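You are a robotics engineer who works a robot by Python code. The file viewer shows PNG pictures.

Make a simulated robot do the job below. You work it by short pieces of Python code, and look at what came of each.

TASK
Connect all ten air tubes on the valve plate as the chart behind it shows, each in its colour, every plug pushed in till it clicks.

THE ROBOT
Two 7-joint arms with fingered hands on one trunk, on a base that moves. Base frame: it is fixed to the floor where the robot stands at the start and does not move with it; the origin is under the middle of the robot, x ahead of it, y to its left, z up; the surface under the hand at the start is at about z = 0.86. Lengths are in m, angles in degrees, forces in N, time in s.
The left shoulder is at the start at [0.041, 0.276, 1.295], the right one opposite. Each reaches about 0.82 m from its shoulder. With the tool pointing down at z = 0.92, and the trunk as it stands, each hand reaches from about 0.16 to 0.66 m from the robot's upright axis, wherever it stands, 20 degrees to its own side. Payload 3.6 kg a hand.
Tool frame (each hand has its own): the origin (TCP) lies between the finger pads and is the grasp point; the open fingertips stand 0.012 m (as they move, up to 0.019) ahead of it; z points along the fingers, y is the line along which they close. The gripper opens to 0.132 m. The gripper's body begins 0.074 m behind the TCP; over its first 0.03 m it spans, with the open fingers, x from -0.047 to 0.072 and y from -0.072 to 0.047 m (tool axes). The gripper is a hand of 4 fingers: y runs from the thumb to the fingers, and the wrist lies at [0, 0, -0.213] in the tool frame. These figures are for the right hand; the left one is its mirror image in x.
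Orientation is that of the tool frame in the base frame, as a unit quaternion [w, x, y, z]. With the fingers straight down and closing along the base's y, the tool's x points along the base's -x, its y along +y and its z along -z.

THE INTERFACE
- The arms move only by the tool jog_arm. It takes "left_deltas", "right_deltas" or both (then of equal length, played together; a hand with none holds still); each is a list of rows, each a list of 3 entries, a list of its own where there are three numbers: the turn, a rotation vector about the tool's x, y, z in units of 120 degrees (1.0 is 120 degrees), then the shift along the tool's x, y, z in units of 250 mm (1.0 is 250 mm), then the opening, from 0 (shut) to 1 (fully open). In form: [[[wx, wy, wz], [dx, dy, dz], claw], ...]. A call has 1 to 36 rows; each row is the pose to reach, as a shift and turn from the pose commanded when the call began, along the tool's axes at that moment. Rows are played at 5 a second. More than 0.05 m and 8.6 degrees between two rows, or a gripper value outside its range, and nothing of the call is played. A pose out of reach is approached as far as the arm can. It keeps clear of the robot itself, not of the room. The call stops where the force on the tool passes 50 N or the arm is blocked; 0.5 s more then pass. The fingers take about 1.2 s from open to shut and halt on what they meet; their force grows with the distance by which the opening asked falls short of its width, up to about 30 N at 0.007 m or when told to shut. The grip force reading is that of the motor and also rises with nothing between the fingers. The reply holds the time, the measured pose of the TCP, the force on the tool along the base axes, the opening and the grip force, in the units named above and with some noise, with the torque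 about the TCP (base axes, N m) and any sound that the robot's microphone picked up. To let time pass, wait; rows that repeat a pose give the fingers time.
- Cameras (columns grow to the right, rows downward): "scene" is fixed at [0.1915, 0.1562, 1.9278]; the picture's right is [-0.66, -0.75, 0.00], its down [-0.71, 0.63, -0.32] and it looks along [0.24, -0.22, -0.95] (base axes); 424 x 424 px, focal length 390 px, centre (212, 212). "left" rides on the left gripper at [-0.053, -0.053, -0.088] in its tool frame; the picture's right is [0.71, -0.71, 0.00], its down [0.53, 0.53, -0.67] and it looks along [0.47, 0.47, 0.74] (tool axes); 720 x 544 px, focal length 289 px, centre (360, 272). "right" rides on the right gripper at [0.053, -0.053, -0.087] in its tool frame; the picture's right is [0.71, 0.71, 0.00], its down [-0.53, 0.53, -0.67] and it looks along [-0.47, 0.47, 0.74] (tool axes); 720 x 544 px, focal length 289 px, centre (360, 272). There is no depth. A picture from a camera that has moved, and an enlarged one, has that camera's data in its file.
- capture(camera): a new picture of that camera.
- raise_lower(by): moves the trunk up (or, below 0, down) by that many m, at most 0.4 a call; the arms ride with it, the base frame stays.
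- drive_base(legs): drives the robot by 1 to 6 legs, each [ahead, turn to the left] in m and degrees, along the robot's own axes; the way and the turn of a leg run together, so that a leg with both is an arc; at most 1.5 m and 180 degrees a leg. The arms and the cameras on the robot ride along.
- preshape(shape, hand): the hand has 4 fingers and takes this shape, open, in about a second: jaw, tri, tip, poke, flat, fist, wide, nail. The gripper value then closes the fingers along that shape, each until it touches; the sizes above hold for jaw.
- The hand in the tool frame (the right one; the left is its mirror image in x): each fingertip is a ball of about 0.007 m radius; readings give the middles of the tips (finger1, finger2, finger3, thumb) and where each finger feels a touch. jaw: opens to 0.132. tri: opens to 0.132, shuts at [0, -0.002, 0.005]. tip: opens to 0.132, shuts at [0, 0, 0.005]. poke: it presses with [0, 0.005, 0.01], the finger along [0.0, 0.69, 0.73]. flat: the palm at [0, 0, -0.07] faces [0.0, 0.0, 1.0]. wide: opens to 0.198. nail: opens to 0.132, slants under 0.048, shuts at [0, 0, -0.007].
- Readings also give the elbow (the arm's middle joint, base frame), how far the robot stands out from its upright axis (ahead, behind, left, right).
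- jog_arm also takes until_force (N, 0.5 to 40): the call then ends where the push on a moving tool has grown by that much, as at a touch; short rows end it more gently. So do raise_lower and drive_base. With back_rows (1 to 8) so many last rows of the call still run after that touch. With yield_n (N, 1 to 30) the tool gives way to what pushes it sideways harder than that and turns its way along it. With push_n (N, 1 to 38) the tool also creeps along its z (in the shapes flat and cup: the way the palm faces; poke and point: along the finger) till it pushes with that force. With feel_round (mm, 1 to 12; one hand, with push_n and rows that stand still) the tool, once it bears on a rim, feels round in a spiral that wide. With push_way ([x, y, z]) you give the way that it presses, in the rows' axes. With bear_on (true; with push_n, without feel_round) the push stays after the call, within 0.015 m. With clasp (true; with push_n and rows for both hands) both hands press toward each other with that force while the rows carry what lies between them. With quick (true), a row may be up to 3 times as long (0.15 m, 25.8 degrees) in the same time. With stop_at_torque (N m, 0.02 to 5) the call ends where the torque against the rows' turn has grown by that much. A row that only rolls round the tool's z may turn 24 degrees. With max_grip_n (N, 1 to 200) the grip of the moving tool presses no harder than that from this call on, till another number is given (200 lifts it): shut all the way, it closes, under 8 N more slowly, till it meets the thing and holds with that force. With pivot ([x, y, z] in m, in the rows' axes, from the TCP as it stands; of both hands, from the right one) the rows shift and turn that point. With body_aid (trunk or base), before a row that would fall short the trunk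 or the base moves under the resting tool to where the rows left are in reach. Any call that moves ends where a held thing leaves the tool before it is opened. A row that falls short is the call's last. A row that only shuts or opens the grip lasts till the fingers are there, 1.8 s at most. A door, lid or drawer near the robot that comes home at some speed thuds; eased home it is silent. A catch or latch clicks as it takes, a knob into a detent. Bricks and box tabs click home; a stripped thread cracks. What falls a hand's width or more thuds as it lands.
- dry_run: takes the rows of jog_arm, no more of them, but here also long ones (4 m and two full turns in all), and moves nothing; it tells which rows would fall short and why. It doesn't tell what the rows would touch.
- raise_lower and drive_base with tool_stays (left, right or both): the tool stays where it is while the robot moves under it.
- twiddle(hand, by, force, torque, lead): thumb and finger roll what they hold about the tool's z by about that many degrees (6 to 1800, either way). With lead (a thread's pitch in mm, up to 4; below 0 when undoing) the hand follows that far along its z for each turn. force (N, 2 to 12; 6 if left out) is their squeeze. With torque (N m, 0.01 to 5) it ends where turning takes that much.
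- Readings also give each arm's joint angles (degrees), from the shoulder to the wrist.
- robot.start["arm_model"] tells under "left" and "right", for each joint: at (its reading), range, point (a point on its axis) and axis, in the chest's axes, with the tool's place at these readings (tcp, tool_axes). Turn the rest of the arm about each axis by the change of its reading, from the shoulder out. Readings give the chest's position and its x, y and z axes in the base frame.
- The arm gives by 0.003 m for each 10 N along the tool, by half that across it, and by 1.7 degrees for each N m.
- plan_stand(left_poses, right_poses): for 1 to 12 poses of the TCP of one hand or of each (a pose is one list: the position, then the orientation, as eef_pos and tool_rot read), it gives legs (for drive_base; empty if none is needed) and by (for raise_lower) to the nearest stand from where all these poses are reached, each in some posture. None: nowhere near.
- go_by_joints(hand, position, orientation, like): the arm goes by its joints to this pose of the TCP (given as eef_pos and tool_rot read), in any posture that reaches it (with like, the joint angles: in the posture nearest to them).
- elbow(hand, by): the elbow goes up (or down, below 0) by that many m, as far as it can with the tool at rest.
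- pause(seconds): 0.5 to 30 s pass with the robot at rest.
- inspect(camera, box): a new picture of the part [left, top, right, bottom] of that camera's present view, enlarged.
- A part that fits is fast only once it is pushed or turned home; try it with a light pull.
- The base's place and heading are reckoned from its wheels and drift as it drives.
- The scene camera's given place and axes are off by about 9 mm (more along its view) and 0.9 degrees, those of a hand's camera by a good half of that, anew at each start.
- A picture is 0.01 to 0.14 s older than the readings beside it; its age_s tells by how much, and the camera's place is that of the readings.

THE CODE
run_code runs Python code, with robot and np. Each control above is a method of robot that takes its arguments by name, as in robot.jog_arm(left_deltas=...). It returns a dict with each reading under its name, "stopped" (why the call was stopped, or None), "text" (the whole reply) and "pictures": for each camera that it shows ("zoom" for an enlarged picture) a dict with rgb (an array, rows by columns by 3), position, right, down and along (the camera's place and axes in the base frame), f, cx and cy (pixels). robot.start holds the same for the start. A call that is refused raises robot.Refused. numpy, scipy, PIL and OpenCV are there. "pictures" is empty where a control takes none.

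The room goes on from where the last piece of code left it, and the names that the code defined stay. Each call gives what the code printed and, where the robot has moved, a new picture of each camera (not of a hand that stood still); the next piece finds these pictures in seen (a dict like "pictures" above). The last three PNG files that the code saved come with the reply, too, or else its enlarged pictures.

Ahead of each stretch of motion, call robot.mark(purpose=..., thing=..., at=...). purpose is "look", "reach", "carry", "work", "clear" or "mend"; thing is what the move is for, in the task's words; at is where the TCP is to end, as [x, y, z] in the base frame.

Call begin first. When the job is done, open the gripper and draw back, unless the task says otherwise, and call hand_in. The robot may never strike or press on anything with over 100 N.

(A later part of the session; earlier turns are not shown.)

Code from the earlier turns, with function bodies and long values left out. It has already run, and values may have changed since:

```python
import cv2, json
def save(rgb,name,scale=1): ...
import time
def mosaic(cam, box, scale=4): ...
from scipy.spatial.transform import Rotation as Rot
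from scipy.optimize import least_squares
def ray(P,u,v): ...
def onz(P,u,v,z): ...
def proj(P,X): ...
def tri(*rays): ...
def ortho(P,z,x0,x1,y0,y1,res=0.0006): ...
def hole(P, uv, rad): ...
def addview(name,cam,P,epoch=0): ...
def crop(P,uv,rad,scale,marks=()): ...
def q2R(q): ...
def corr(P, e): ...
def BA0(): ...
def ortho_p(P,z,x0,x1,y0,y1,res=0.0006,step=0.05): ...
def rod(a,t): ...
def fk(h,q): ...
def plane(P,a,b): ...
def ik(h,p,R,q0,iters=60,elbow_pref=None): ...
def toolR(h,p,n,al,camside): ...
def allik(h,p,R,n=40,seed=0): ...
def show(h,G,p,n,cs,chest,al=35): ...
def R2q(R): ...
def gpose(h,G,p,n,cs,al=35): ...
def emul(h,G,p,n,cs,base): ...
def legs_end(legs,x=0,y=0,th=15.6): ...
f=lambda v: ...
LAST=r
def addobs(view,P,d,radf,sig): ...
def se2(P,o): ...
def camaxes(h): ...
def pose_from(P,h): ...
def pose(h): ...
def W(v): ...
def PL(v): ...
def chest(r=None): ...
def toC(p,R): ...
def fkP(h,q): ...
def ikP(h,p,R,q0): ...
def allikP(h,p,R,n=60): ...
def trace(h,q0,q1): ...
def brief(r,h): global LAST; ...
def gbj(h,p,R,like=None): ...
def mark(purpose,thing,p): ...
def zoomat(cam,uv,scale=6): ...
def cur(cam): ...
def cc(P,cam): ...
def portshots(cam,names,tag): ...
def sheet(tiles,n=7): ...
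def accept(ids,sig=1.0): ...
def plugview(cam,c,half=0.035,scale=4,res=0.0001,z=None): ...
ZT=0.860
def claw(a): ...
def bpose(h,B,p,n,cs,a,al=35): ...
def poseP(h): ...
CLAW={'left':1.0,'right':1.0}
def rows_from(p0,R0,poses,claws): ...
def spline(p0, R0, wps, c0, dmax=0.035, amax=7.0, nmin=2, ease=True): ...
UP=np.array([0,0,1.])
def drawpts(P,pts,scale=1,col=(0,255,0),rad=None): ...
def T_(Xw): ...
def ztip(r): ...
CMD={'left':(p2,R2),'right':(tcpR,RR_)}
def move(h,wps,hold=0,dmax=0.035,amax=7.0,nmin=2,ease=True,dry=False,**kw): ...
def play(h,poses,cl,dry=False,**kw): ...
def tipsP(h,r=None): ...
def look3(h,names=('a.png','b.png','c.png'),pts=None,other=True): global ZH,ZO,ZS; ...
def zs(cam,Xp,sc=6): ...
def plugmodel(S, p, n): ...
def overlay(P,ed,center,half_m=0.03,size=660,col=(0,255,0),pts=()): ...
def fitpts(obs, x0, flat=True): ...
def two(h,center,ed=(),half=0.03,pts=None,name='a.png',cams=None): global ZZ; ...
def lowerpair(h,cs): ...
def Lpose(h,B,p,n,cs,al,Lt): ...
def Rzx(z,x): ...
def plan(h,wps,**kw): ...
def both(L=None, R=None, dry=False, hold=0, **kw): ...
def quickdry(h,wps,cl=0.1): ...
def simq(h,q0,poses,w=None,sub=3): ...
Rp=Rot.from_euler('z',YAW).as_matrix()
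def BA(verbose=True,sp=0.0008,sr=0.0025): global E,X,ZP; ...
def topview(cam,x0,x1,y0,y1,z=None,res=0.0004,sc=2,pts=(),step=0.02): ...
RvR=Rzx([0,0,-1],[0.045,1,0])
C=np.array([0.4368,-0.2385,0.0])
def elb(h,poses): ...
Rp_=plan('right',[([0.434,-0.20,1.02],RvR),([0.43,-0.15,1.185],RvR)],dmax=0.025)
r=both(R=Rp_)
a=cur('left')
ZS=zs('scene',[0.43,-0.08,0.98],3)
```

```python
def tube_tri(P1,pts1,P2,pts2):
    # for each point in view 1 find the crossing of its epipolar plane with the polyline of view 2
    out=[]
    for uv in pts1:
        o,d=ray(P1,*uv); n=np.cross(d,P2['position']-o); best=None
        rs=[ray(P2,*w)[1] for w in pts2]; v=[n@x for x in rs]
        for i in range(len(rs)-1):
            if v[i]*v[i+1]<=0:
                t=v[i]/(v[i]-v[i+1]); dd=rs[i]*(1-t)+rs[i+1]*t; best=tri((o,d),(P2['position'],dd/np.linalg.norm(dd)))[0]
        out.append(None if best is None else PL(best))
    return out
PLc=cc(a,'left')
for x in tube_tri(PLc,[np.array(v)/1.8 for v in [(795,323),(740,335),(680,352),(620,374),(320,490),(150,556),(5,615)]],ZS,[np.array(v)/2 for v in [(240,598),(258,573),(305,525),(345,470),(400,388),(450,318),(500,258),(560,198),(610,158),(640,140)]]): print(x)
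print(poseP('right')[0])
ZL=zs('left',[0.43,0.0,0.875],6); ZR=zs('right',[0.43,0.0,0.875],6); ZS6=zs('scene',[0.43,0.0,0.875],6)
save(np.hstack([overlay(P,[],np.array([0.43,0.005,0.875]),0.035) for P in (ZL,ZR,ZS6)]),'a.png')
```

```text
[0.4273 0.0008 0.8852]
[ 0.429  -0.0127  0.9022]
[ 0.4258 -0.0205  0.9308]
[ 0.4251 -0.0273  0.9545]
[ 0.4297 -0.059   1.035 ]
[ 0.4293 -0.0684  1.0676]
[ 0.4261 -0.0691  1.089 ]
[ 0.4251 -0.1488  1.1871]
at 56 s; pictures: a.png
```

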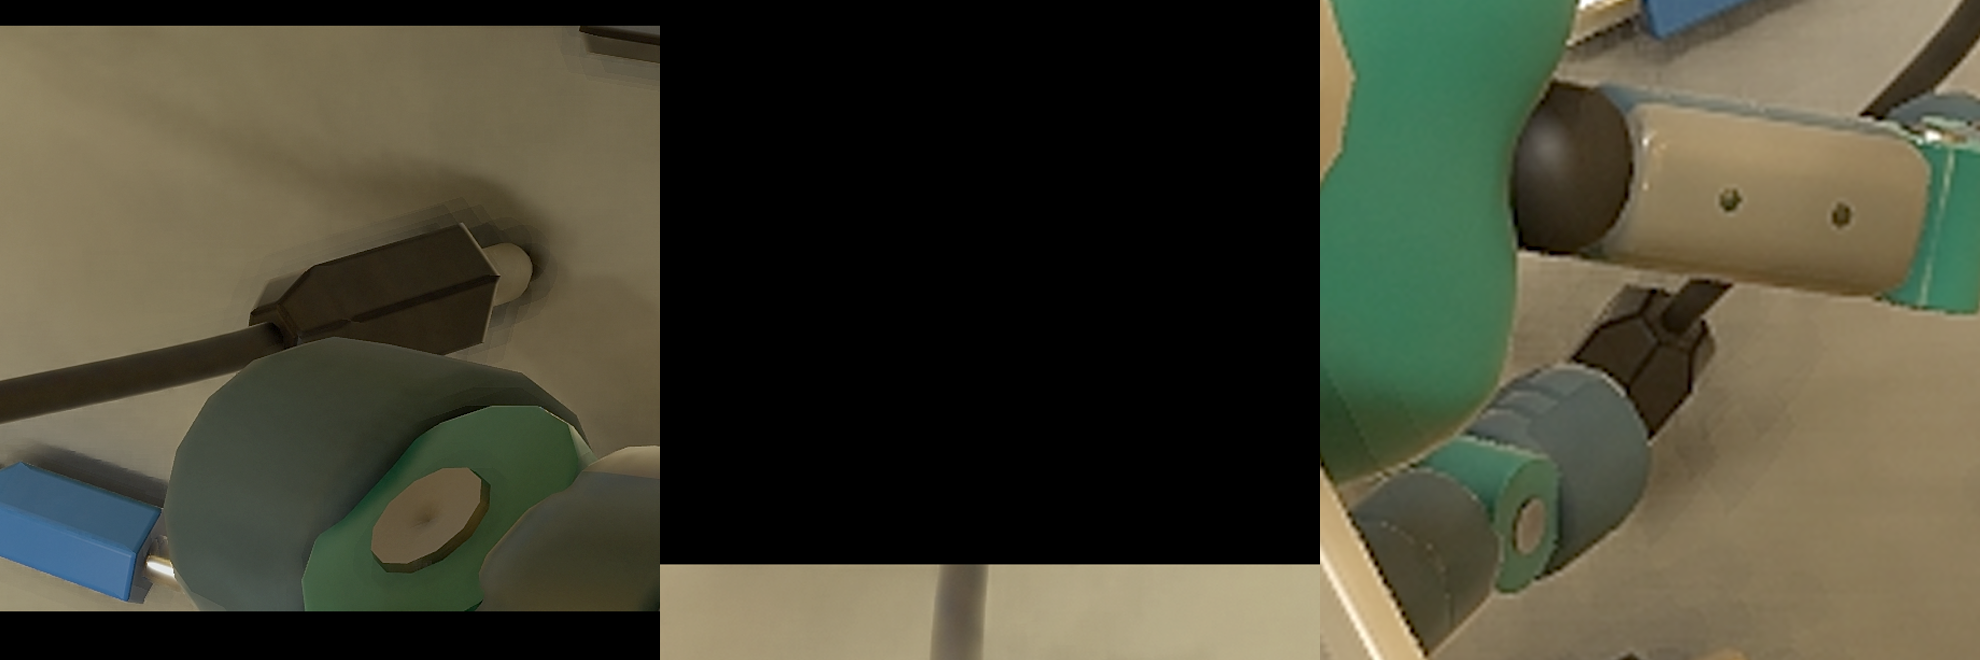

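```python
CMD['right']=poseP('right'); CMD['left']=poseP('left')
Rp_=plan('right',[([0.428,-0.125,1.206],RvR)],dmax=0.006)
r=both(R=Rp_,hold=2)
a=cur('left'); save(a['rgb'],'a.png',1.8)
ZS=zs('scene',[0.43,-0.08,0.98],3); save(ZS['rgb'],'b.png',2)
```

```text
t 57.8 stopped: None
right tcp [ 0.4306 -0.1278  1.2046] F [ 0.  -0.9 -0.7] w 0.0092 grip 4.9 q [96.2, 36.2, -59.6, 115.1, 106.9, -99.3, 102.3] elbow [ 0.448 -0.413  1.366]
  > left_mean force: [-0.18, -0.03, -0.32]
  > right_mean force: [0.08, 0.04, -0.2]
  > right_touch: [-, [-0.0014, 0.0069, -0.0053], -, [-0.0001, -0.0073, -0.0046]]
  > right joints allow a turn about the tool's z of: [120.0, -270.0]
  right err mm [ 1.8 -2.2 -0.8] deg [ 0.02 -0.01  0.16]
at 58 s; pictures: scene, right, a.png, b.png
```

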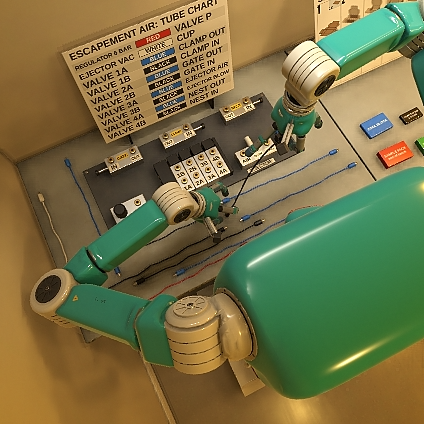

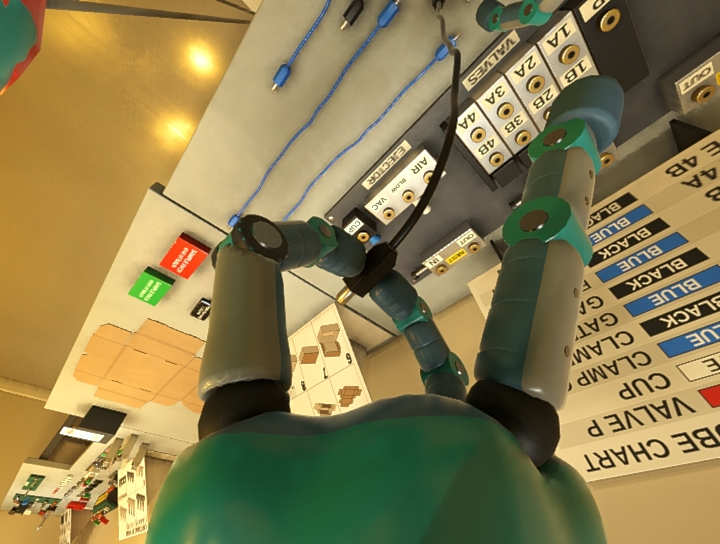

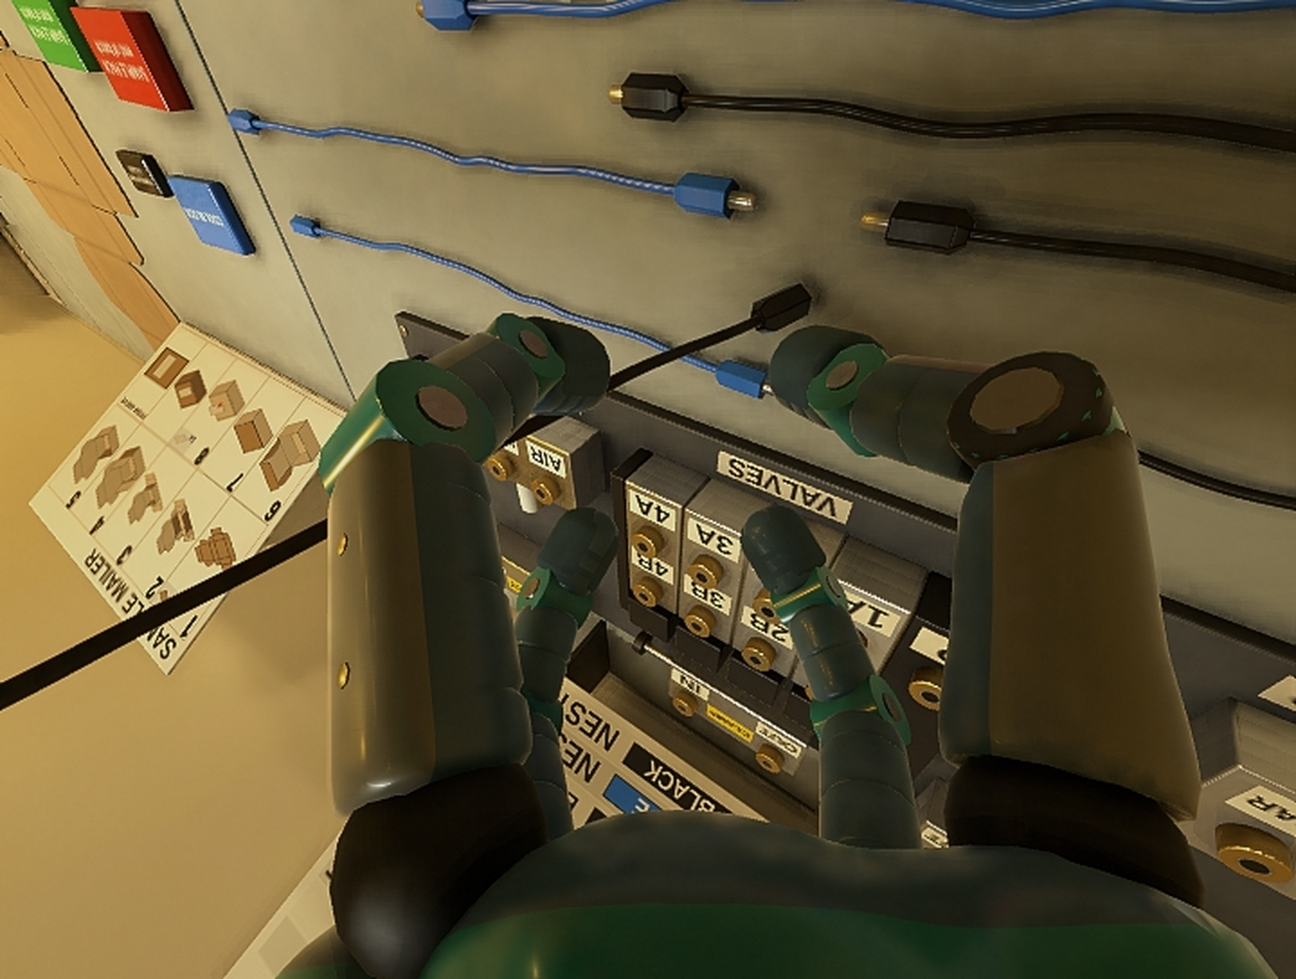

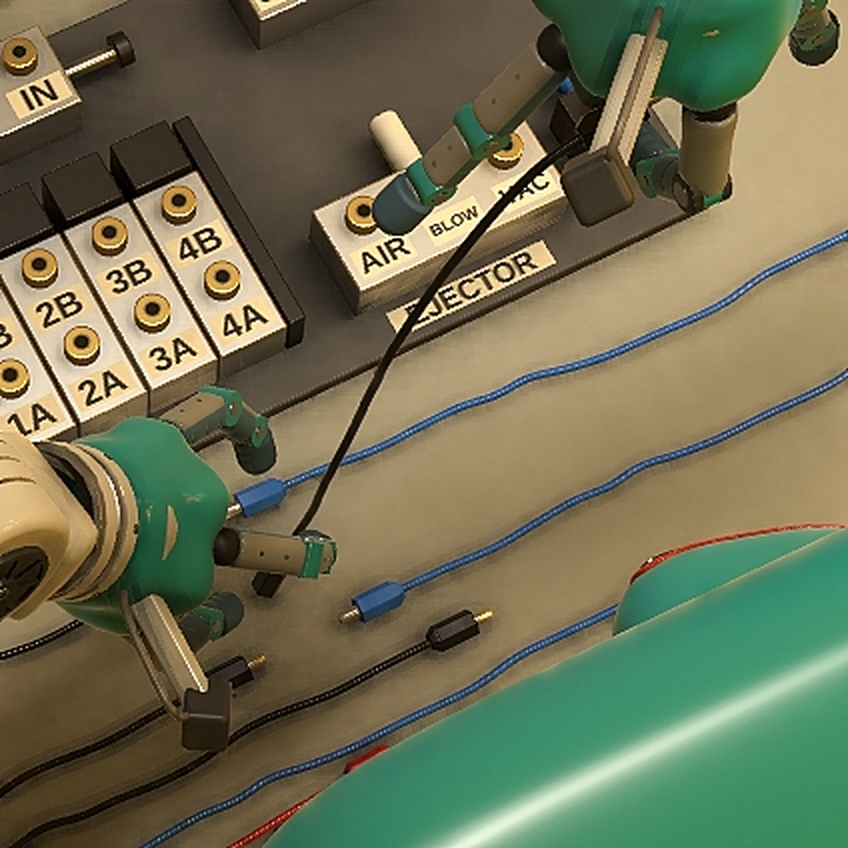

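```python
from scipy.ndimage import map_coordinates
def classes(rgb,col):
    f=cv2.GaussianBlur(rgb,(0,0),0.8).astype(float); R_,G_,B_=f[...,0],f[...,1],f[...,2]
    warm=(R_>G_*1.0)&(R_>B_*1.15)
    if col=='black':
        fg=(R_<58)&(G_<52)&(R_>=G_-1)&(B_<R_+3); bg=(R_>78)&warm
    elif col=='blue':
        fg=(B_>R_*1.45)&(B_>G_*1.12)&(B_>35); bg=warm&(R_>25)
    elif col=='red':
        fg=(R_>G_*2.2)&(R_>B_*2.2)&(R_>45); bg=(R_<G_*1.7)&warm
    else:
        fg=(R_>150)&warm; bg=(R_<135)&warm
    return fg,bg
def sdf(P,col):
    fg,bg=classes(P['rgb'],col)
    fg=cv2.morphologyEx(fg.astype(np.uint8),cv2.MORPH_CLOSE,np.ones((3,3),np.uint8))
    din=cv2.distanceTransform(fg,cv2.DIST_L2,5); dout=cv2.distanceTransform((bg&(fg==0)).astype(np.uint8),cv2.DIST_L2,5)
    return cv2.GaussianBlur(dout-din,(0,0),0.8)
_ang=np.arange(6)*np.pi/3
_BODY=np.array([[d,r*np.cos(a),r*np.sin(a)] for d,r in ((0,0.00693),(-0.020,0.00693),(-0.024,0.0039)) for a in _ang])
def frame(p,n):
    p=np.array(p,float);p/=np.linalg.norm(p); n=np.array(n,float); n=n-p*(n@p); n/=np.linalg.norm(n); return np.stack([p,np.cross(n,p),n],1)
def contour(P,S,F,N=72):
    uv=proj(P,(S+_BODY@F.T)@Rp.T); hi=cv2.convexHull(uv.astype(np.float32),returnPoints=False).ravel()
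    a=_BODY[hi]; b=_BODY[np.roll(hi,-1)]; L=np.linalg.norm(uv[np.roll(hi,-1)]-uv[hi],axis=1); c=np.concatenate([[0],np.cumsum(L)])
    s=(np.arange(N)+0.5)/N*c[-1]; k=np.searchsorted(c,s)-1; t=((s-c[k])/L[k])[:,None]
    pts=a[k]*(1-t)+b[k]*t
    # leave out the part crossed by the tube or the stem
    q=proj(P,(S+pts@F.T)@Rp.T); sc=P['f']/((W(S)-P['position'])@P['along']); keep=np.ones(N,bool)
    for d0,d1,rad in ((-0.024,-0.06,0.0035),(0,0.010,0.0036)):
        u0,u1=proj(P,np.array([W(S+F[:,0]*d0),W(S+F[:,0]*d1)])); dd=u1-u0; tt=np.clip((q-u0)@dd/(dd@dd+1e-9),0,1)
        keep&=np.linalg.norm(q-u0-tt[:,None]*dd,axis=1)>rad*sc
    return pts[keep],sc
def fitplug(Ps,col,S,p,n=None,flat=False,onfloor=False,rolls=(0,20,40),sig=(0.01,0.5),verbose=True):
    Ds=[sdf(P,col) for P in Ps]; best=None; S0_=np.array(S,float)
    n=(UP if abs(p[2])<0.9 else np.array([1.,0,0])) if n is None else n
    for ro in ((0,) if flat else rolls):
        F0=frame(p,n)@Rot.from_euler('x',ro,degrees=True).as_matrix(); F=F0.copy(); C=S0_-0.012*F[:,0]; C0=C.copy()
        for it in range(6):
            cs=[contour(P,C+0.012*F[:,0],F) for P in Ps]
            def app(x):
                if flat: return C+[x[0],x[1],0],Rot.from_rotvec([0,0,x[2]]).as_matrix()@F
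                return C+x[:3],Rot.from_rotvec(x[3:]).as_matrix()@F
            def f(x):
                C2,F2=app(x); S2=C2+0.012*F2[:,0]; r=[]
                for P,D,(pts,sc) in zip(Ps,Ds,cs):
                    q=proj(P,(S2+pts@F2.T)@Rp.T)-0.5
                    ins=(q[:,0]>0)&(q[:,1]>0)&(q[:,0]<D.shape[1]-1)&(q[:,1]<D.shape[0]-1)
                    r.append(map_coordinates(D,[q[:,1],q[:,0]],order=1,mode='nearest')*ins/sc*1000)
                r.append((C2-C0)/sig[0]*0.5); r.append((F2[:,0]-F0[:,0])/sig[1]*0.5)
                if onfloor: r.append([((S2+0.010*F2[:,0])[2]-0.002*np.sqrt(max(1-F2[2,0]**2,0))-ZT)*3000])
                return np.concatenate(r)
            x0=np.zeros(3 if flat else 6); xs=np.array([1e-3,1e-3,0.08] if flat else [1e-3]*3+[0.08]*3)
            s=least_squares(lambda y:f(y*xs),x0,loss='soft_l1',f_scale=0.4 if it>1 else 1.5,diff_step=None,jac='3-point',max_nfev=15)
            C,F=app(s.x*xs)
        if best is None or s.cost<best[0]: best=(s.cost,C+0.012*F[:,0],F)
    cost,S,F=best
    if verbose: print('fit cost %.1f'%cost,'shoulder',S,'way',F[:,0],'tip',S+0.010*F[:,0])
    return S,F
def showfit(Ps,S,F,half=0.028,size=480,name='a.png',pts=()):
    save(np.hstack([overlay(P,plugmodel(S,F[:,0],F[:,2]),S-0.008*F[:,0],half,size,pts=pts) for P in Ps]),name)
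g=np.array([0.422,0.0,0.877])
Ps=[zs('left',g,6),zs('scene',g,6),zs('right',g,6)]
S,F=fitplug(Ps,'black',[0.422,0.004,0.869],[0,0.4,-0.9]); showfit(Ps,S,F)
```

```text
fit cost 14.9 shoulder [0.422  0.0001 0.8669] way [-0.1249  0.3088 -0.9429] tip [0.4207 0.0032 0.8574]
at 58 s; pictures: a.png
```

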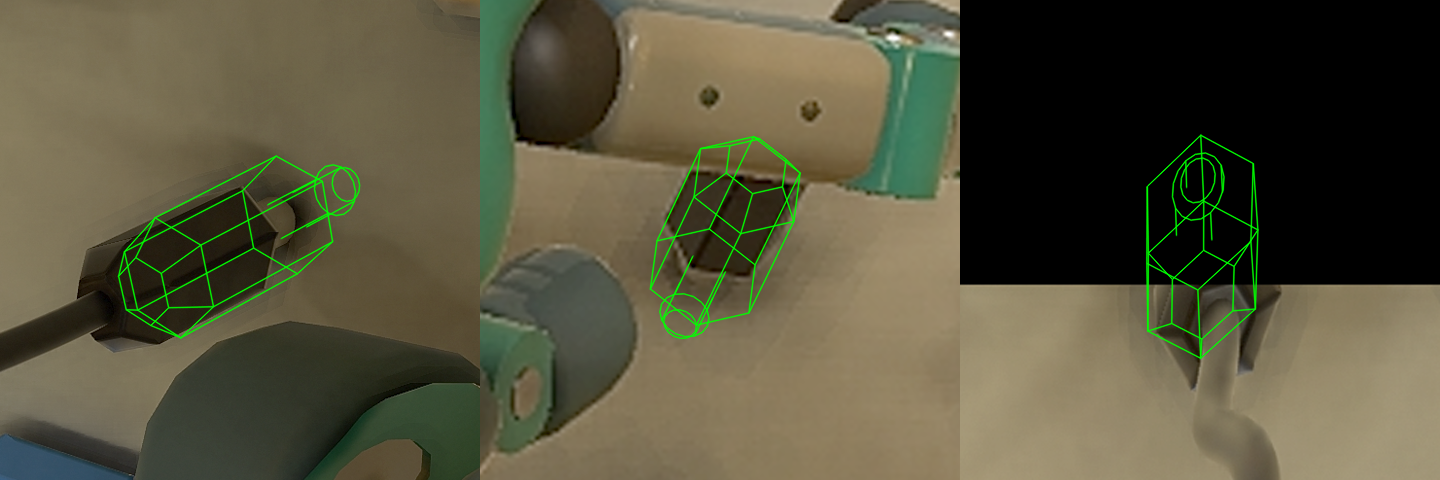

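```python
_V=_BODY.copy()
_faces=[[i,(i+1)%6,6+(i+1)%6,6+i] for i in range(6)]+[[6+i,6+(i+1)%6,12+(i+1)%6,12+i] for i in range(6)]+[list(range(6)),list(range(12,18))]
_FN=[];_FC=[]
for f_ in _faces:
    v=_V[f_]; n_=np.cross(v[1]-v[0],v[2]-v[1]); n_/=np.linalg.norm(n_); c_=v.mean(0)
    if n_@(c_-_V.mean(0))<0: n_=-n_
    _FN.append(n_);_FC.append(c_)
_FN=np.array(_FN);_FC=np.array(_FC); _ed={}
for k,f_ in enumerate(_faces):
    for i in range(len(f_)): _ed.setdefault(tuple(sorted((f_[i],f_[(i+1)%len(f_)]))),[]).append(k)
_EV=np.array(list(_ed.keys())); _EF=np.array(list(_ed.values()))
_smp=[(e,(j+0.5)/m) for e,(a_,b_) in enumerate(_EV) for m in [max(2,int(round(np.linalg.norm(_V[a_]-_V[b_])/0.0024)))] for j in range(m)]
_SE=np.array([s_[0] for s_ in _smp]); _ST=np.array([s_[1] for s_ in _smp]); _SW=1/np.bincount(_SE)[_SE]
_IN=np.array([[d,0.003*np.cos(a),0.003*np.sin(a)] for d in (-0.003,-0.008,-0.013,-0.018) for a in _ang[::2]]+[[-0.022,0,0]])
def prep(P,col,sg):
    sc=P['_sc']; L=np.log(P['rgb'].astype(np.float32)+12); L=cv2.GaussianBlur(L,(0,0),max(sg*sc,0.9))
    k=max(sg*sc,0.9)*2.5; gx=cv2.Sobel(L,cv2.CV_32F,1,0,ksize=3)/8*k; gy=cv2.Sobel(L,cv2.CV_32F,0,1,ksize=3)/8*k
    fg,bg=classes(P['rgb'],col); reg=cv2.GaussianBlur(fg.astype(np.float32)-(bg&~fg).astype(np.float32),(0,0),max(sg*sc,1))
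    return np.dstack([(gx*gx).sum(2),(gx*gy).sum(2),(gy*gy).sum(2),reg])
def score(P,T,S,F):
    H,Wd=T.shape[:2]; N=len(S)
    def pr(Xl): return proj(P,(S[:,None]+np.einsum('nij,kj->nki',F,Xl))@Rp.T)
    def look(q):
        xi=q[...,0].astype(int); yi=q[...,1].astype(int); ok=(xi>=0)&(yi>=0)&(xi<Wd)&(yi<H)
        return T[np.clip(yi,0,H-1),np.clip(xi,0,Wd-1)]*ok[...,None]
    def edge(q,d):
        Ln=np.linalg.norm(d,axis=-1)+1e-6; nx,ny=-d[...,1]/Ln,d[...,0]/Ln; t=look(q)
        gn=t[...,0]*nx*nx+2*t[...,1]*nx*ny+t[...,2]*ny*ny; gt=t[...,0]+t[...,2]-gn
        g=np.sqrt(np.maximum(gn,0))-np.sqrt(np.maximum(gt,0)); return np.tanh(np.maximum(g,0)/0.7),Ln/P['_sc']*1000
    uv=pr(_V); cl=np.einsum('nij,ni->nj',F,PL(P['position'])-S)
    vis=np.einsum('nfj,fj->nf',cl[:,None]-_FC[None],_FN)>0
    ve=vis[:,_EF].sum(2); w=np.where(ve==1,1.0,np.where(ve==2,0.45,0))[:,_SE]*_SW
    a=uv[:,_EV[_SE,0]]; d=uv[:,_EV[_SE,1]]-a; e,Ln=edge(a+d*_ST[None,:,None],d)
    sc=(e*w*Ln).sum(1)
    for ds,rad in ((np.array([-0.027,-0.030,-0.033,-0.036]),0.0019),(np.array([0.003,0.005,0.007]),0.003)):
        q=pr(np.stack([ds,0*ds,0*ds],1)); dd=(q[:,-1]-q[:,0])[:,None]; nn=np.stack([-dd[...,1],dd[...,0]],-1); nn/=np.linalg.norm(nn,axis=-1,keepdims=True)+1e-6
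        for sg_ in (1,-1):
            e,Ln=edge(q+nn*sg_*rad*P['_sc'],np.broadcast_to(dd,q.shape)); sc+=0.8*(e*Ln).mean(1)
    return sc+25*look(pr(_IN))[...,3].mean(1)
def fitplug(Ps,col,S,p,mode='free',sp=0.006,sa=15,verbose=True,seed=0):
    rng=np.random.default_rng(seed); S=np.array(S,float); p=np.array(p,float); p/=np.linalg.norm(p)
    for P in Ps: P['_sc']=P['f']/((W(S)-P['position'])@P['along'])
    F0=frame(p,UP if abs(p[2])<0.7 else [1.,0,0]); C0=S-0.012*p
    sd0=np.array([sp]*3+[np.radians(20),np.radians(sa),np.radians(sa)])
    def app(x):
        x=x.copy()
        if mode=='flat': x[:,3]=0;x[:,4]=0
        F=F0@Rot.from_rotvec(np.stack([0*x[:,0],x[:,4],x[:,5]],1)).as_matrix()@Rot.from_euler('x',x[:,3:4]).as_matrix()
        S_=C0+x[:,:3]+0.012*F[:,:,0]
        if mode=='flat': S_[:,2]=ZT+0.006
        if mode=='floor': S_[:,2]=ZT-0.010*F[:,2,0]+0.0022*np.sqrt(1-F[:,2,0]**2)
        return S_,F
    pop=rng.normal(size=(5000,6))*sd0
    for sg,its in ((0.0011,4),(0.0006,4),(0.0003,5)):
        Ts=[prep(P,col,sg) for P in Ps]
        for it in range(its):
            S_,F=app(pop); sc=sum(score(P,T,S_,F) for P,T in zip(Ps,Ts))-1.0*((pop/sd0)[:,[0,1,2,4,5]]**2).sum(1)
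            k=np.argsort(-sc)[:60]; el=pop[k]; bs=sc[k[0]]
            pop=np.vstack([el,el[(rng.random(1400)**2*60).astype(int)]+rng.normal(size=(1400,6))*np.array([sg]*3+[sg/0.007,sg/0.012,sg/0.012])*rng.uniform(0.3,1.5,(1400,1))])
    S_,F=app(el[:8].mean(0)[None] if np.ptp(el[:8,3])<0.4 else el[:1]); S,F=S_[0],F[0]
    if verbose: print('score %.0f'%bs,'shoulder',S,'way',F[:,0],'tip',S+0.010*F[:,0])
    return S,F
t0=time.time()
S,F=fitplug(Ps,'black',[0.422,0.004,0.869],[0,0.4,-0.9],'floor'); print(time.time()-t0); showfit(Ps,S,F)
```

```text
score 174 shoulder [ 0.4254 -0.0044  0.8702] way [-0.0332  0.2617 -0.9646] tip [ 0.4251 -0.0018  0.8606]
5.622452020645142
at 58 s; pictures: a.png
```

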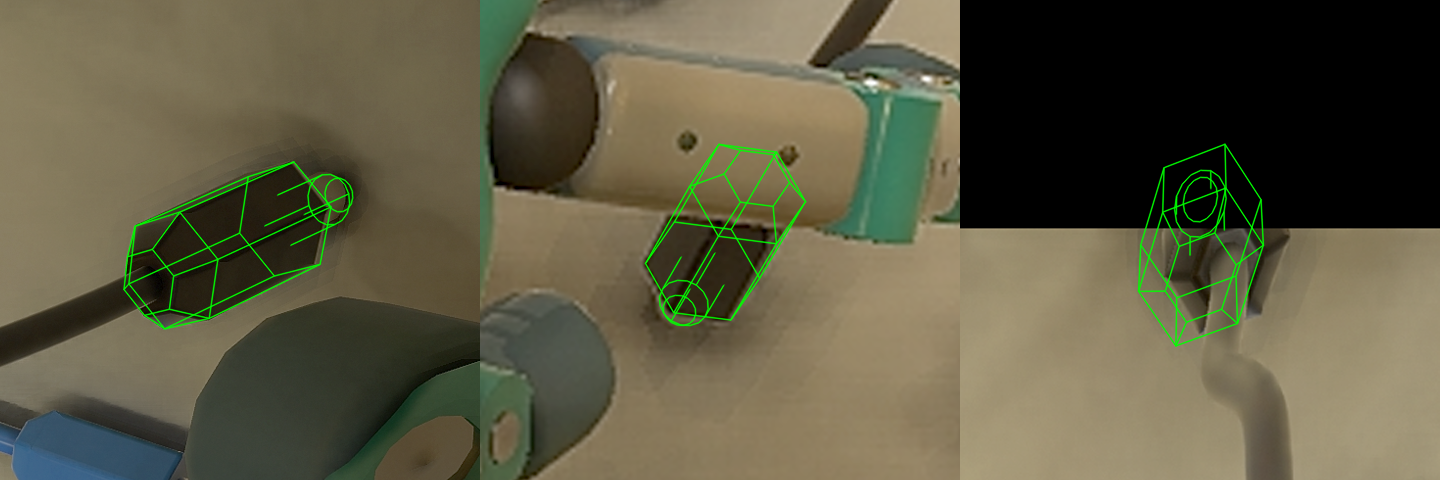

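```python
Gc=S-0.0125*F[:,0]
RB=toolR('left',[0,-1,0],UP,68,'-s')[0]; zB=RB[:,2]
pg=Gc-0.005*zB
Lp=plan('left',[(pg-0.045*zB,RB,0.29),(pg,RB,0.29)],dmax=0.014,amax=4)
elb('left',Lp[0]); both(L=Lp,dry=True)
mark('reach','black tube for VALVE 4B - NEST IN',pg)
r=both(L=Lp,hold=1); print(r['left_fingertips'])
Ps=[zs('left',Gc,3),zs('scene',Gc,6)]
S,F=fitplug(Ps[:1],'black',S,F[:,0],'floor',sp=0.003,sa=8); showfit(Ps,S,F,0.04,600,pts=tipsP('left'))
pl,Rl=poseP('left'); print('grasp point in tool',(S-0.0125*F[:,0]-pl)@Rl)
```

```text
left elbow min [0.349 0.357 1.093] max [0.371 0.416 1.134] q end [ 41.  38. -68. 118.  54. -70.  37.] q6 range -73.0 -65.0 q2min 38.0
10 rows; every row is in reach
left fingertips at the last pose, as now bent (base frame): [[0.382, -0.134, 0.891], [0.425, -0.146, 0.891], [0.437, -0.106, 0.874], [0.393, -0.094, 0.874]]
t 60.9 stopped: None
left tcp [ 0.427  -0.0045  0.8882] F [-0.7  0.3  0.8] w 0.037 grip 0.1 q [40.4, 38.7, -67.8, 118.7, 53.8, -70.2, 36.8] elbow [0.365 0.361 1.094]
  > right_touch: [-, [-0.0012, 0.0068, -0.0042], -, [0.0005, -0.0072, -0.0059]]
  > left joints allow a turn about the tool's z of: [350.0, -190.0]
  left err mm [0.2 1.2 0.6] deg [-0.15 -0.09 -0.17]
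[[-0.026, -0.0003, 0.0054], [-0.0003, 0.026, 0.0052], [0.0262, 0.0002, 0.0051], [0.0, -0.0256, 0.006]]
score 116 shoulder [ 0.4257 -0.0033  0.8702] way [-0.0187  0.2324 -0.9724] tip [ 0.4255 -0.001   0.8605]
grasp point in tool [ 0.0002 -0.0004  0.0054]
at 61 s; pictures: scene, left, a.png
```

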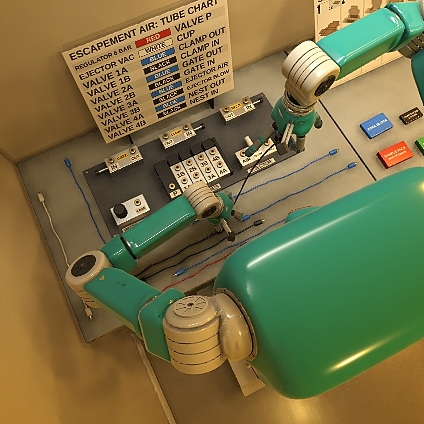

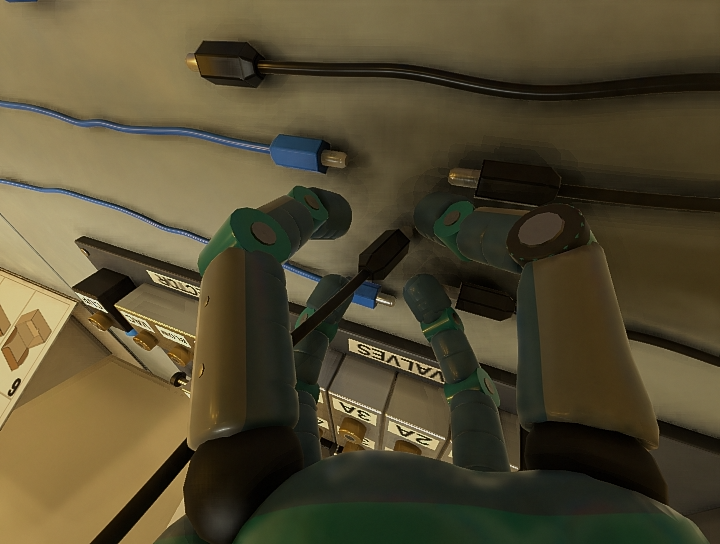

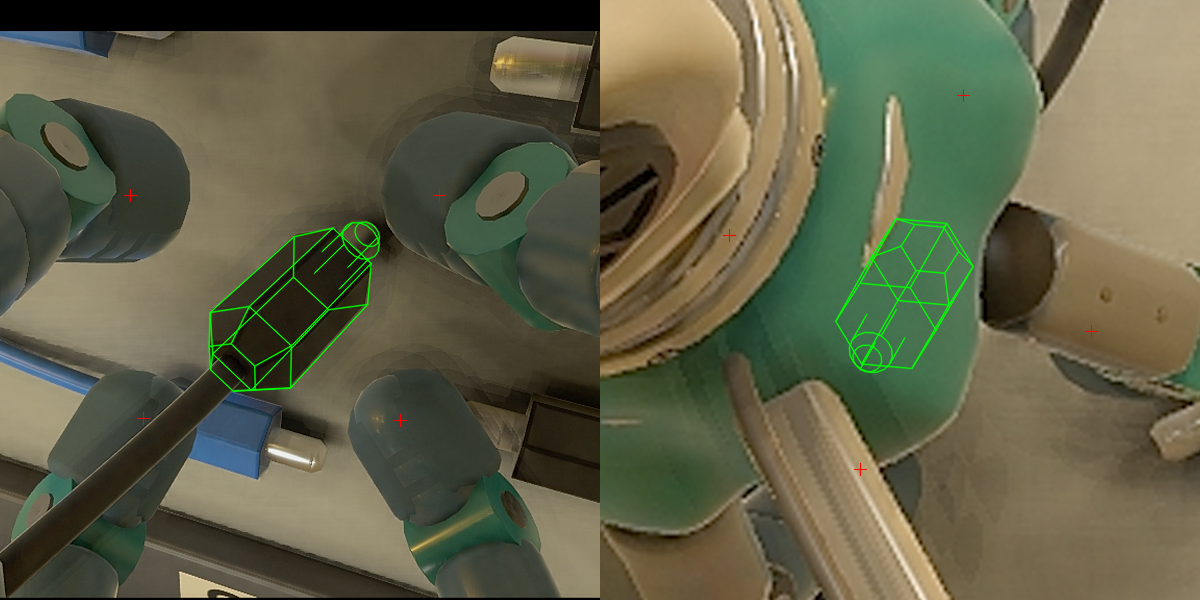

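```python
r=both(L=([CMD['left']]*5,[0.2,0.12,0,0,0]),max_grip_n=12); print(r['left_fingertips'])
def inhand(h,col,p_tool=(0,0,1),c_tool=(0,0,0.005),cams=None,sp=0.002,sa=12,half=0.03,size=520,fitcams=None,name='a.png'):
    p,R=poseP(h); pt=np.array(p_tool,float); pt/=np.linalg.norm(pt); c=p+R@np.array(c_tool)
    cams=cams or (h,'scene'); Ps=[zs(cm,c+R@pt*0.008,3 if cm==h else 6) for cm in cams]
    S,F=fitplug([P for P,cm in zip(Ps,cams) if cm in (fitcams or cams)],col,c+0.012*R@pt,R@pt,'free',sp=sp,sa=sa)
    showfit(Ps,S,F,half,size,name,pts=tipsP(h))
    print('in tool: shoulder',((S-p)@R*1000).round(1),'way',(F[:,0]@R).round(3),'angle',np.degrees(np.arccos(F[:,0]@R[:,2])).round(1),'tip',((S+0.01*F[:,0]-p)@R*1000).round(1))
    return (S-p)@R,R.T@F
St,Ft=inhand('left','black',(F[:,0]@Rl+[0,0,1]),fitcams=('left',),cams=('left','right'),sa=20)
```

```text
t 63.0 stopped: None
left tcp [ 0.4271 -0.0043  0.8883] F [-0.7 -0.4  0.8] w 0.0152 grip 11.9 q [40.4, 38.7, -67.8, 118.7, 53.8, -70.2, 36.8] elbow [0.365 0.361 1.094]
  > left_mean force: [0.0, -0.13, 0.01]
  > left_touch: [[-0.0067, 0.0011, 0.0027], [-0.0005, 0.0059, 0.0027], [0.007, -0.0007, 0.0046], [0.0009, -0.0068, 0.0034]]
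  > right_mean force: [-0.06, 0.09, -0.29]
  > right_touch: [-, [-0.0015, 0.0067, -0.0046], -, [-0.0001, -0.0061, -0.0048]]
  > left joints allow a turn about the tool's z of: [350.0, -190.0]
  left err mm [0.3 1.3 0.6] deg [-0.15 -0.1  -0.16]
[[-0.0109, 0.0001, 0.0039], [0.0003, 0.0109, 0.003], [0.0107, 0.0006, 0.0042], [0.0, -0.0108, 0.0032]]
score 54 shoulder [ 0.4241 -0.003   0.8712] way [-0.1269  0.1337 -0.9829] tip [ 0.4228 -0.0017  0.8614]
in tool: shoulder [ 3.8 -6.9 14.6] way [ 0.258 -0.44   0.86 ] angle 30.7 tip [  6.4 -11.3  23.2]
at 63 s; pictures: scene, left, a.png
```

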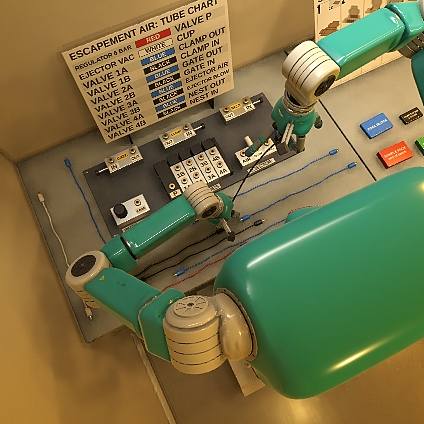

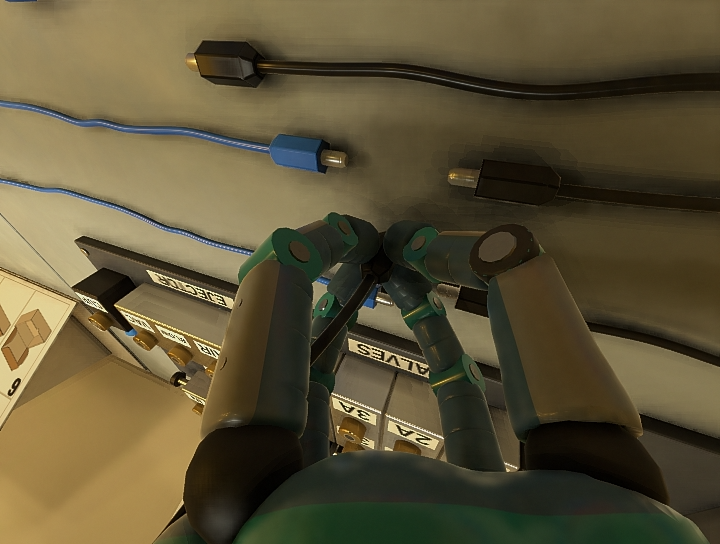

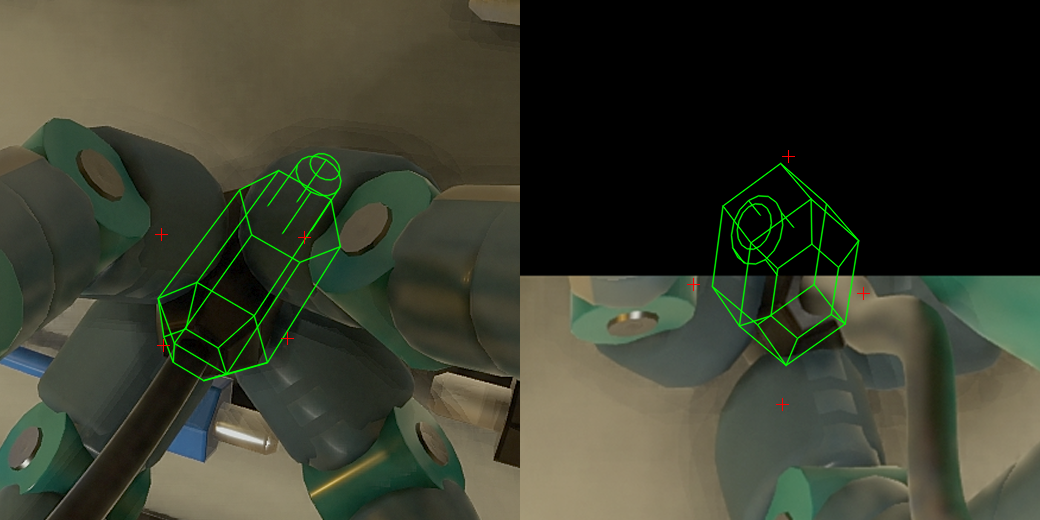

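```python
CMD['right']=poseP('right'); CMD['left']=poseP('left')
RLv=toolR('left',[0,-1,0],UP,85,'-s')[0]
Rp_=plan('right',[([0.432,-0.20,1.10],RvR),([0.432,-0.235,0.93],RvR),([0.432,-0.236,0.865],RvR)],dmax=0.03)
Lp=plan('left',[([0.427,0.0,0.93],RLv)],dmax=0.005,amax=2)
elb('left',Lp[0]); both(L=Lp,R=Rp_,dry=True)
mark('carry','black tube for VALVE 4B - NEST IN',[0.432,-0.236,0.865])
r=both(L=Lp,R=Rp_); print(r['right_fingertips'],r['left_fingertips'])
St,Ft=inhand('left','black',(0.15,-0.15,1),fitcams=('right',),cams=('left','right','scene'),sa=15)
```

```text
left elbow min [0.368 0.307 1.094] max [0.415 0.356 1.123] q end [ 52.  31. -69. 119.  60. -92.  48.] q6 range -92.0 -71.0 q2min 31.0
14 rows; every row is in reach
left fingertips at the last pose, as now bent (base frame): [[0.402, -0.12, 0.926], [0.417, -0.124, 0.927], [0.421, -0.109, 0.925], [0.406, -0.105, 0.926]]
right fingertips at the last pose, as now bent (base frame): [[0.38, -0.262, 0.866], [0.364, -0.347, 0.872], [0.329, -0.419, 0.863], [0.343, -0.34, 0.872]]
t 66.3 stopped: None
left tcp [0.4269 0.0007 0.9297] F [ 0.5  1.3 -0.4] w 0.0142 grip 11.6 q [52.3, 31.3, -69.1, 119.0, 59.4, -92.1, 48.2] elbow [0.417 0.307 1.121]
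right tcp [ 0.4341 -0.2337  0.8669] F [-0.2  1.3  4.8] w 0.0096 grip 5.0 q [56.8, 43.4, -85.2, 116.0, 59.3, -76.6, 88.4] elbow [ 0.393 -0.507  1.163]
  > left_touch: [[-0.007, 0.0014, 0.0031], [-0.001, 0.0072, 0.0033], [0.007, -0.001, 0.0054], [0.0013, -0.0063, 0.0047]]
  > right_touch: [-, [0.0, 0.0067, -0.0063], [-0.0802, 0.0004, 0.0061], [-0.0001, -0.0058, -0.0059]]
  > left joints allow a turn about the tool's z of: [240.0, -140.0]
  > right joints allow a turn about the tool's z of: [120.0, -300.0]
  left err mm [-1.1 -1.5  0.1] deg [-0.14 -0.04  0.35]
  right err mm [2.9 3.4 1.3] deg [-0.34  0.05  0.2 ]
[[0.0857, 0.0001, -0.0009], [-0.0007, 0.0112, -0.0068], [-0.0797, 0.0, 0.0005], [0.0, -0.0097, -0.0076]] [[-0.0109, 0.0001, 0.0039], [0.0003, 0.0109, 0.003], [0.0107, 0.0006, 0.0042], [0.0005, -0.0108, 0.0035]]
score -0 shoulder [ 0.4259 -0.0005  0.9132] way [ 0.0029  0.119  -0.9929] tip [0.426  0.0007 0.9033]
in tool: shoulder [ 1.8 -1.7 16.7] way [ 0.149 -0.144  0.978] angle 12.0 tip [ 3.3 -3.2 26.5]
at 70 s; pictures: scene, right, left, a.png
```

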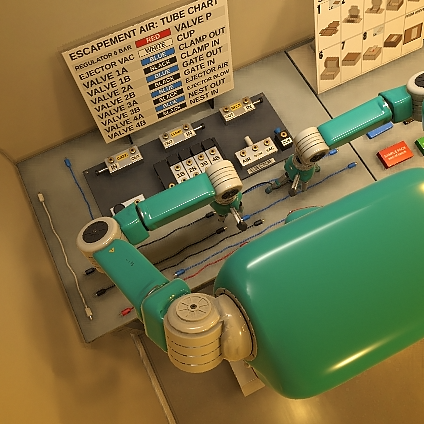

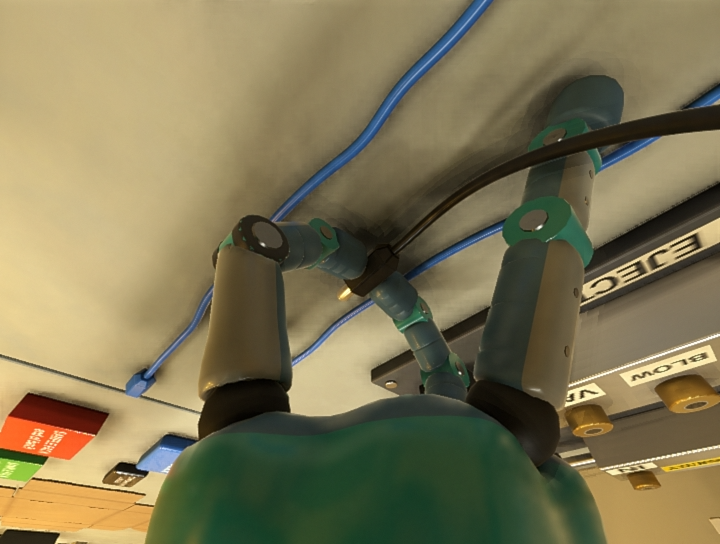

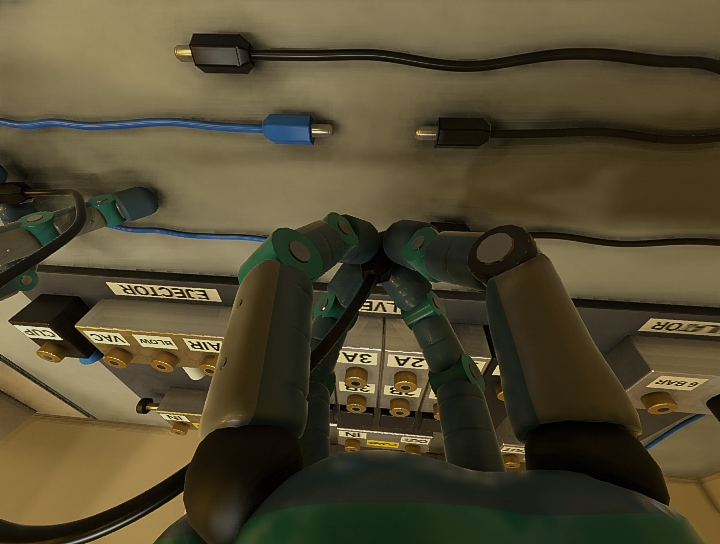

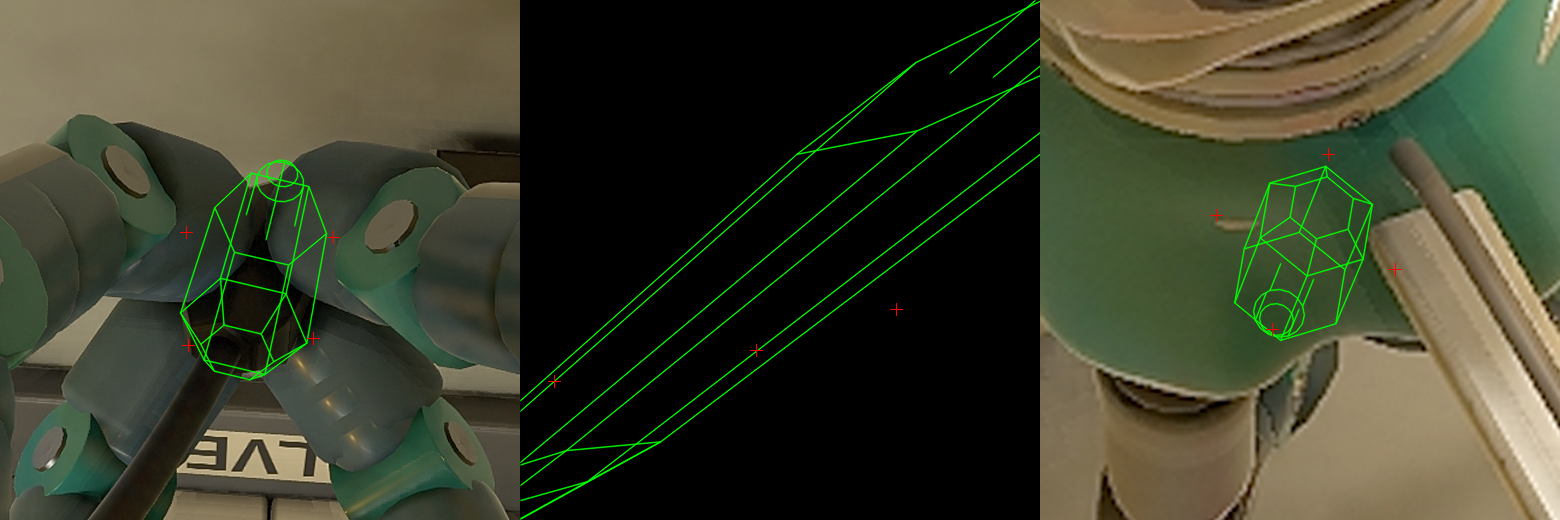

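```python
CMD['right']=poseP('right'); CMD['left']=poseP('left')
RRB=toolR('right',[0,1,0],UP,68,'+s')[0]
pr,Rr=CMD['right']; CLAW['right']=0.2
Rq=plan('right',[(pr+[0,-0.012,0.035],Rr,0.3),([0.43,-0.28,0.99],RRB,1.0)],dmax=0.015,amax=5)
Rq=([(pr+[0,0,0.001],Rr)]*2+Rq[0],[0.2,0.2]+Rq[1])
RLv=toolR('left',[0,-1,0],UP,90,'-s')[0]
Lp=plan('left',[([0.427,-0.005,1.04],RLv),([0.427,-0.03,1.14],RLv)],dmax=0.016)
Lp=([CMD['left']]*4+Lp[0],[0]*4+Lp[1])
elb('left',Lp[0]); both(L=Lp,R=Rq,dry=True)
mark('work','black tube for VALVE 4B - NEST IN',[0.427,-0.03,1.14])
r=both(L=Lp,R=Rq)
r=robot.preshape(shape='jaw',hand='right'); brief(r,'right'); CLAW['right']=1.0
```

```text
left elbow min [0.414 0.232 1.121] max [0.474 0.306 1.24 ] q end [  77.   24.  -50.  118.   90. -113.   61.] q6 range -113.0 -92.0 q2min 24.0
19 rows; every row is in reach
left fingertips at the last pose, as now bent (base frame): [[0.395, -0.149, 1.136], [0.41, -0.153, 1.135], [0.413, -0.138, 1.136], [0.399, -0.134, 1.135]]
right fingertips at the last pose, as now bent (base frame): [[0.292, -0.319, 1.012], [0.344, -0.387, 0.998], [0.376, -0.454, 0.966], [0.326, -0.396, 0.993]]
t 77.9 stopped: None
left tcp [ 0.428  -0.0293  1.1393] F [ 0.4  0.6 -0.4] w 0.0149 grip 12.1 q [88.5, 31.9, -63.8, 117.9, 96.8, -97.3, 60.5] elbow [0.476 0.251 1.316]
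right tcp [ 0.4276 -0.2844  0.9871] F [ 0.4  0.3 -0.9] w 0.1323 grip 0.0 q [60.0, 75.1, -78.1, 132.5, 83.2, -52.9, 21.7] elbow [ 0.309 -0.618  1.271]
  > left_touch: [[-0.0071, 0.0015, 0.003], [-0.0013, 0.0072, 0.0025], [0.0074, -0.0008, 0.0047], [0.001, -0.0062, 0.0044]]
  > left joints allow a turn about the tool's z of: [230.0, -110.0]
  > right joints allow a turn about the tool's z of: [150.0, -190.0]
  left err mm [ 1.  -0.4 -1.8] deg [ 0.53  0.08 -0.05]
  right err mm [-2.6 -5.2 -2.1] deg [0.37 0.08 0.01]
t 78.9 stopped: None
right tcp [ 0.4276 -0.2844  0.9874] F [-0.1  1.3 -0.5] w 0.1322 grip 0.0 q [60.1, 75.2, -78.1, 132.5, 83.2, -52.9, 21.7] elbow [ 0.311 -0.615  1.277]
  > left_touch: [[-0.0074, 0.0011, 0.003], [-0.0002, 0.0071, 0.003], [0.0074, -0.0009, 0.0041], [0.0006, -0.0062, 0.0039]]
at 79 s; pictures: scene, right, left
```

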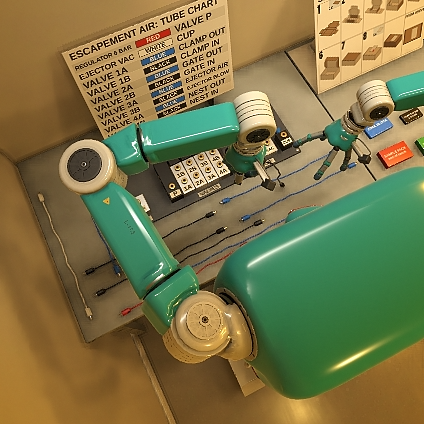

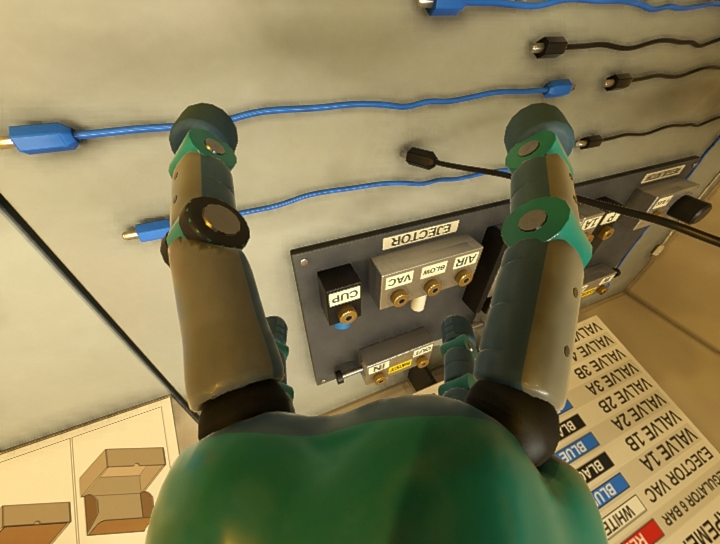

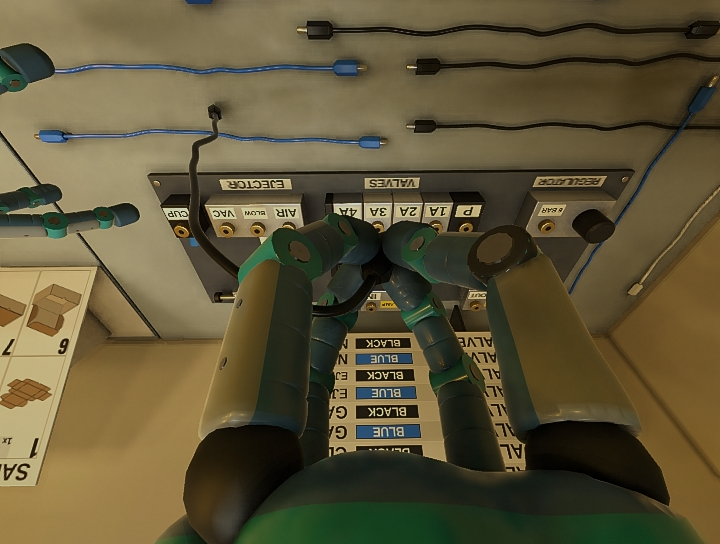

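```python
def guess(cam,u,v,z=0.88): return PL(onz(cc(cur(cam),cam),u,v,z))
def standing(g,col,cams,p=(0,0,-1),fit=None,mode='floor',**kw):
    Ps=[zs(c,g,6) for c in cams]; p=np.array(p,float); p/=np.linalg.norm(p)
    S,F=fitplug([P for P,c in zip(Ps,cams) if c in (fit or cams)],col,g+0.012*p,p,mode,**kw); showfit(Ps,S,F,0.03,400); return S,F
g=guess('right',420,157); print(g,guess('left',214,112))
S,F=standing(g,'black',('right','left','scene'),(0,-0.3,-1))
PR=cc(cur('right'),'right')
def onX(P,u,v,x):
    o,d=ray(P,u,v); o=PL(o); d=PL(d); return o+d*(x-o[0])/d[0]
for uv in [(470,168),(510,175),(590,209),(650,220),(718,238)]: print(onX(PR,*uv,S[0]))
```

```text
[ 0.4299 -0.1921  0.88  ] [ 0.4315 -0.1913  0.88  ]
score 239 shoulder [ 0.4321 -0.1947  0.8701] way [ 0.058  -0.3823 -0.9222] tip [ 0.4327 -0.1985  0.8609]
[ 0.4321 -0.1653  0.9084]
[ 0.4321 -0.1464  0.9296]
[ 0.4321 -0.138   0.9857]
[ 0.4321 -0.1177  1.0073]
[ 0.4321 -0.1035  1.0322]
at 79 s; pictures: a.png
```

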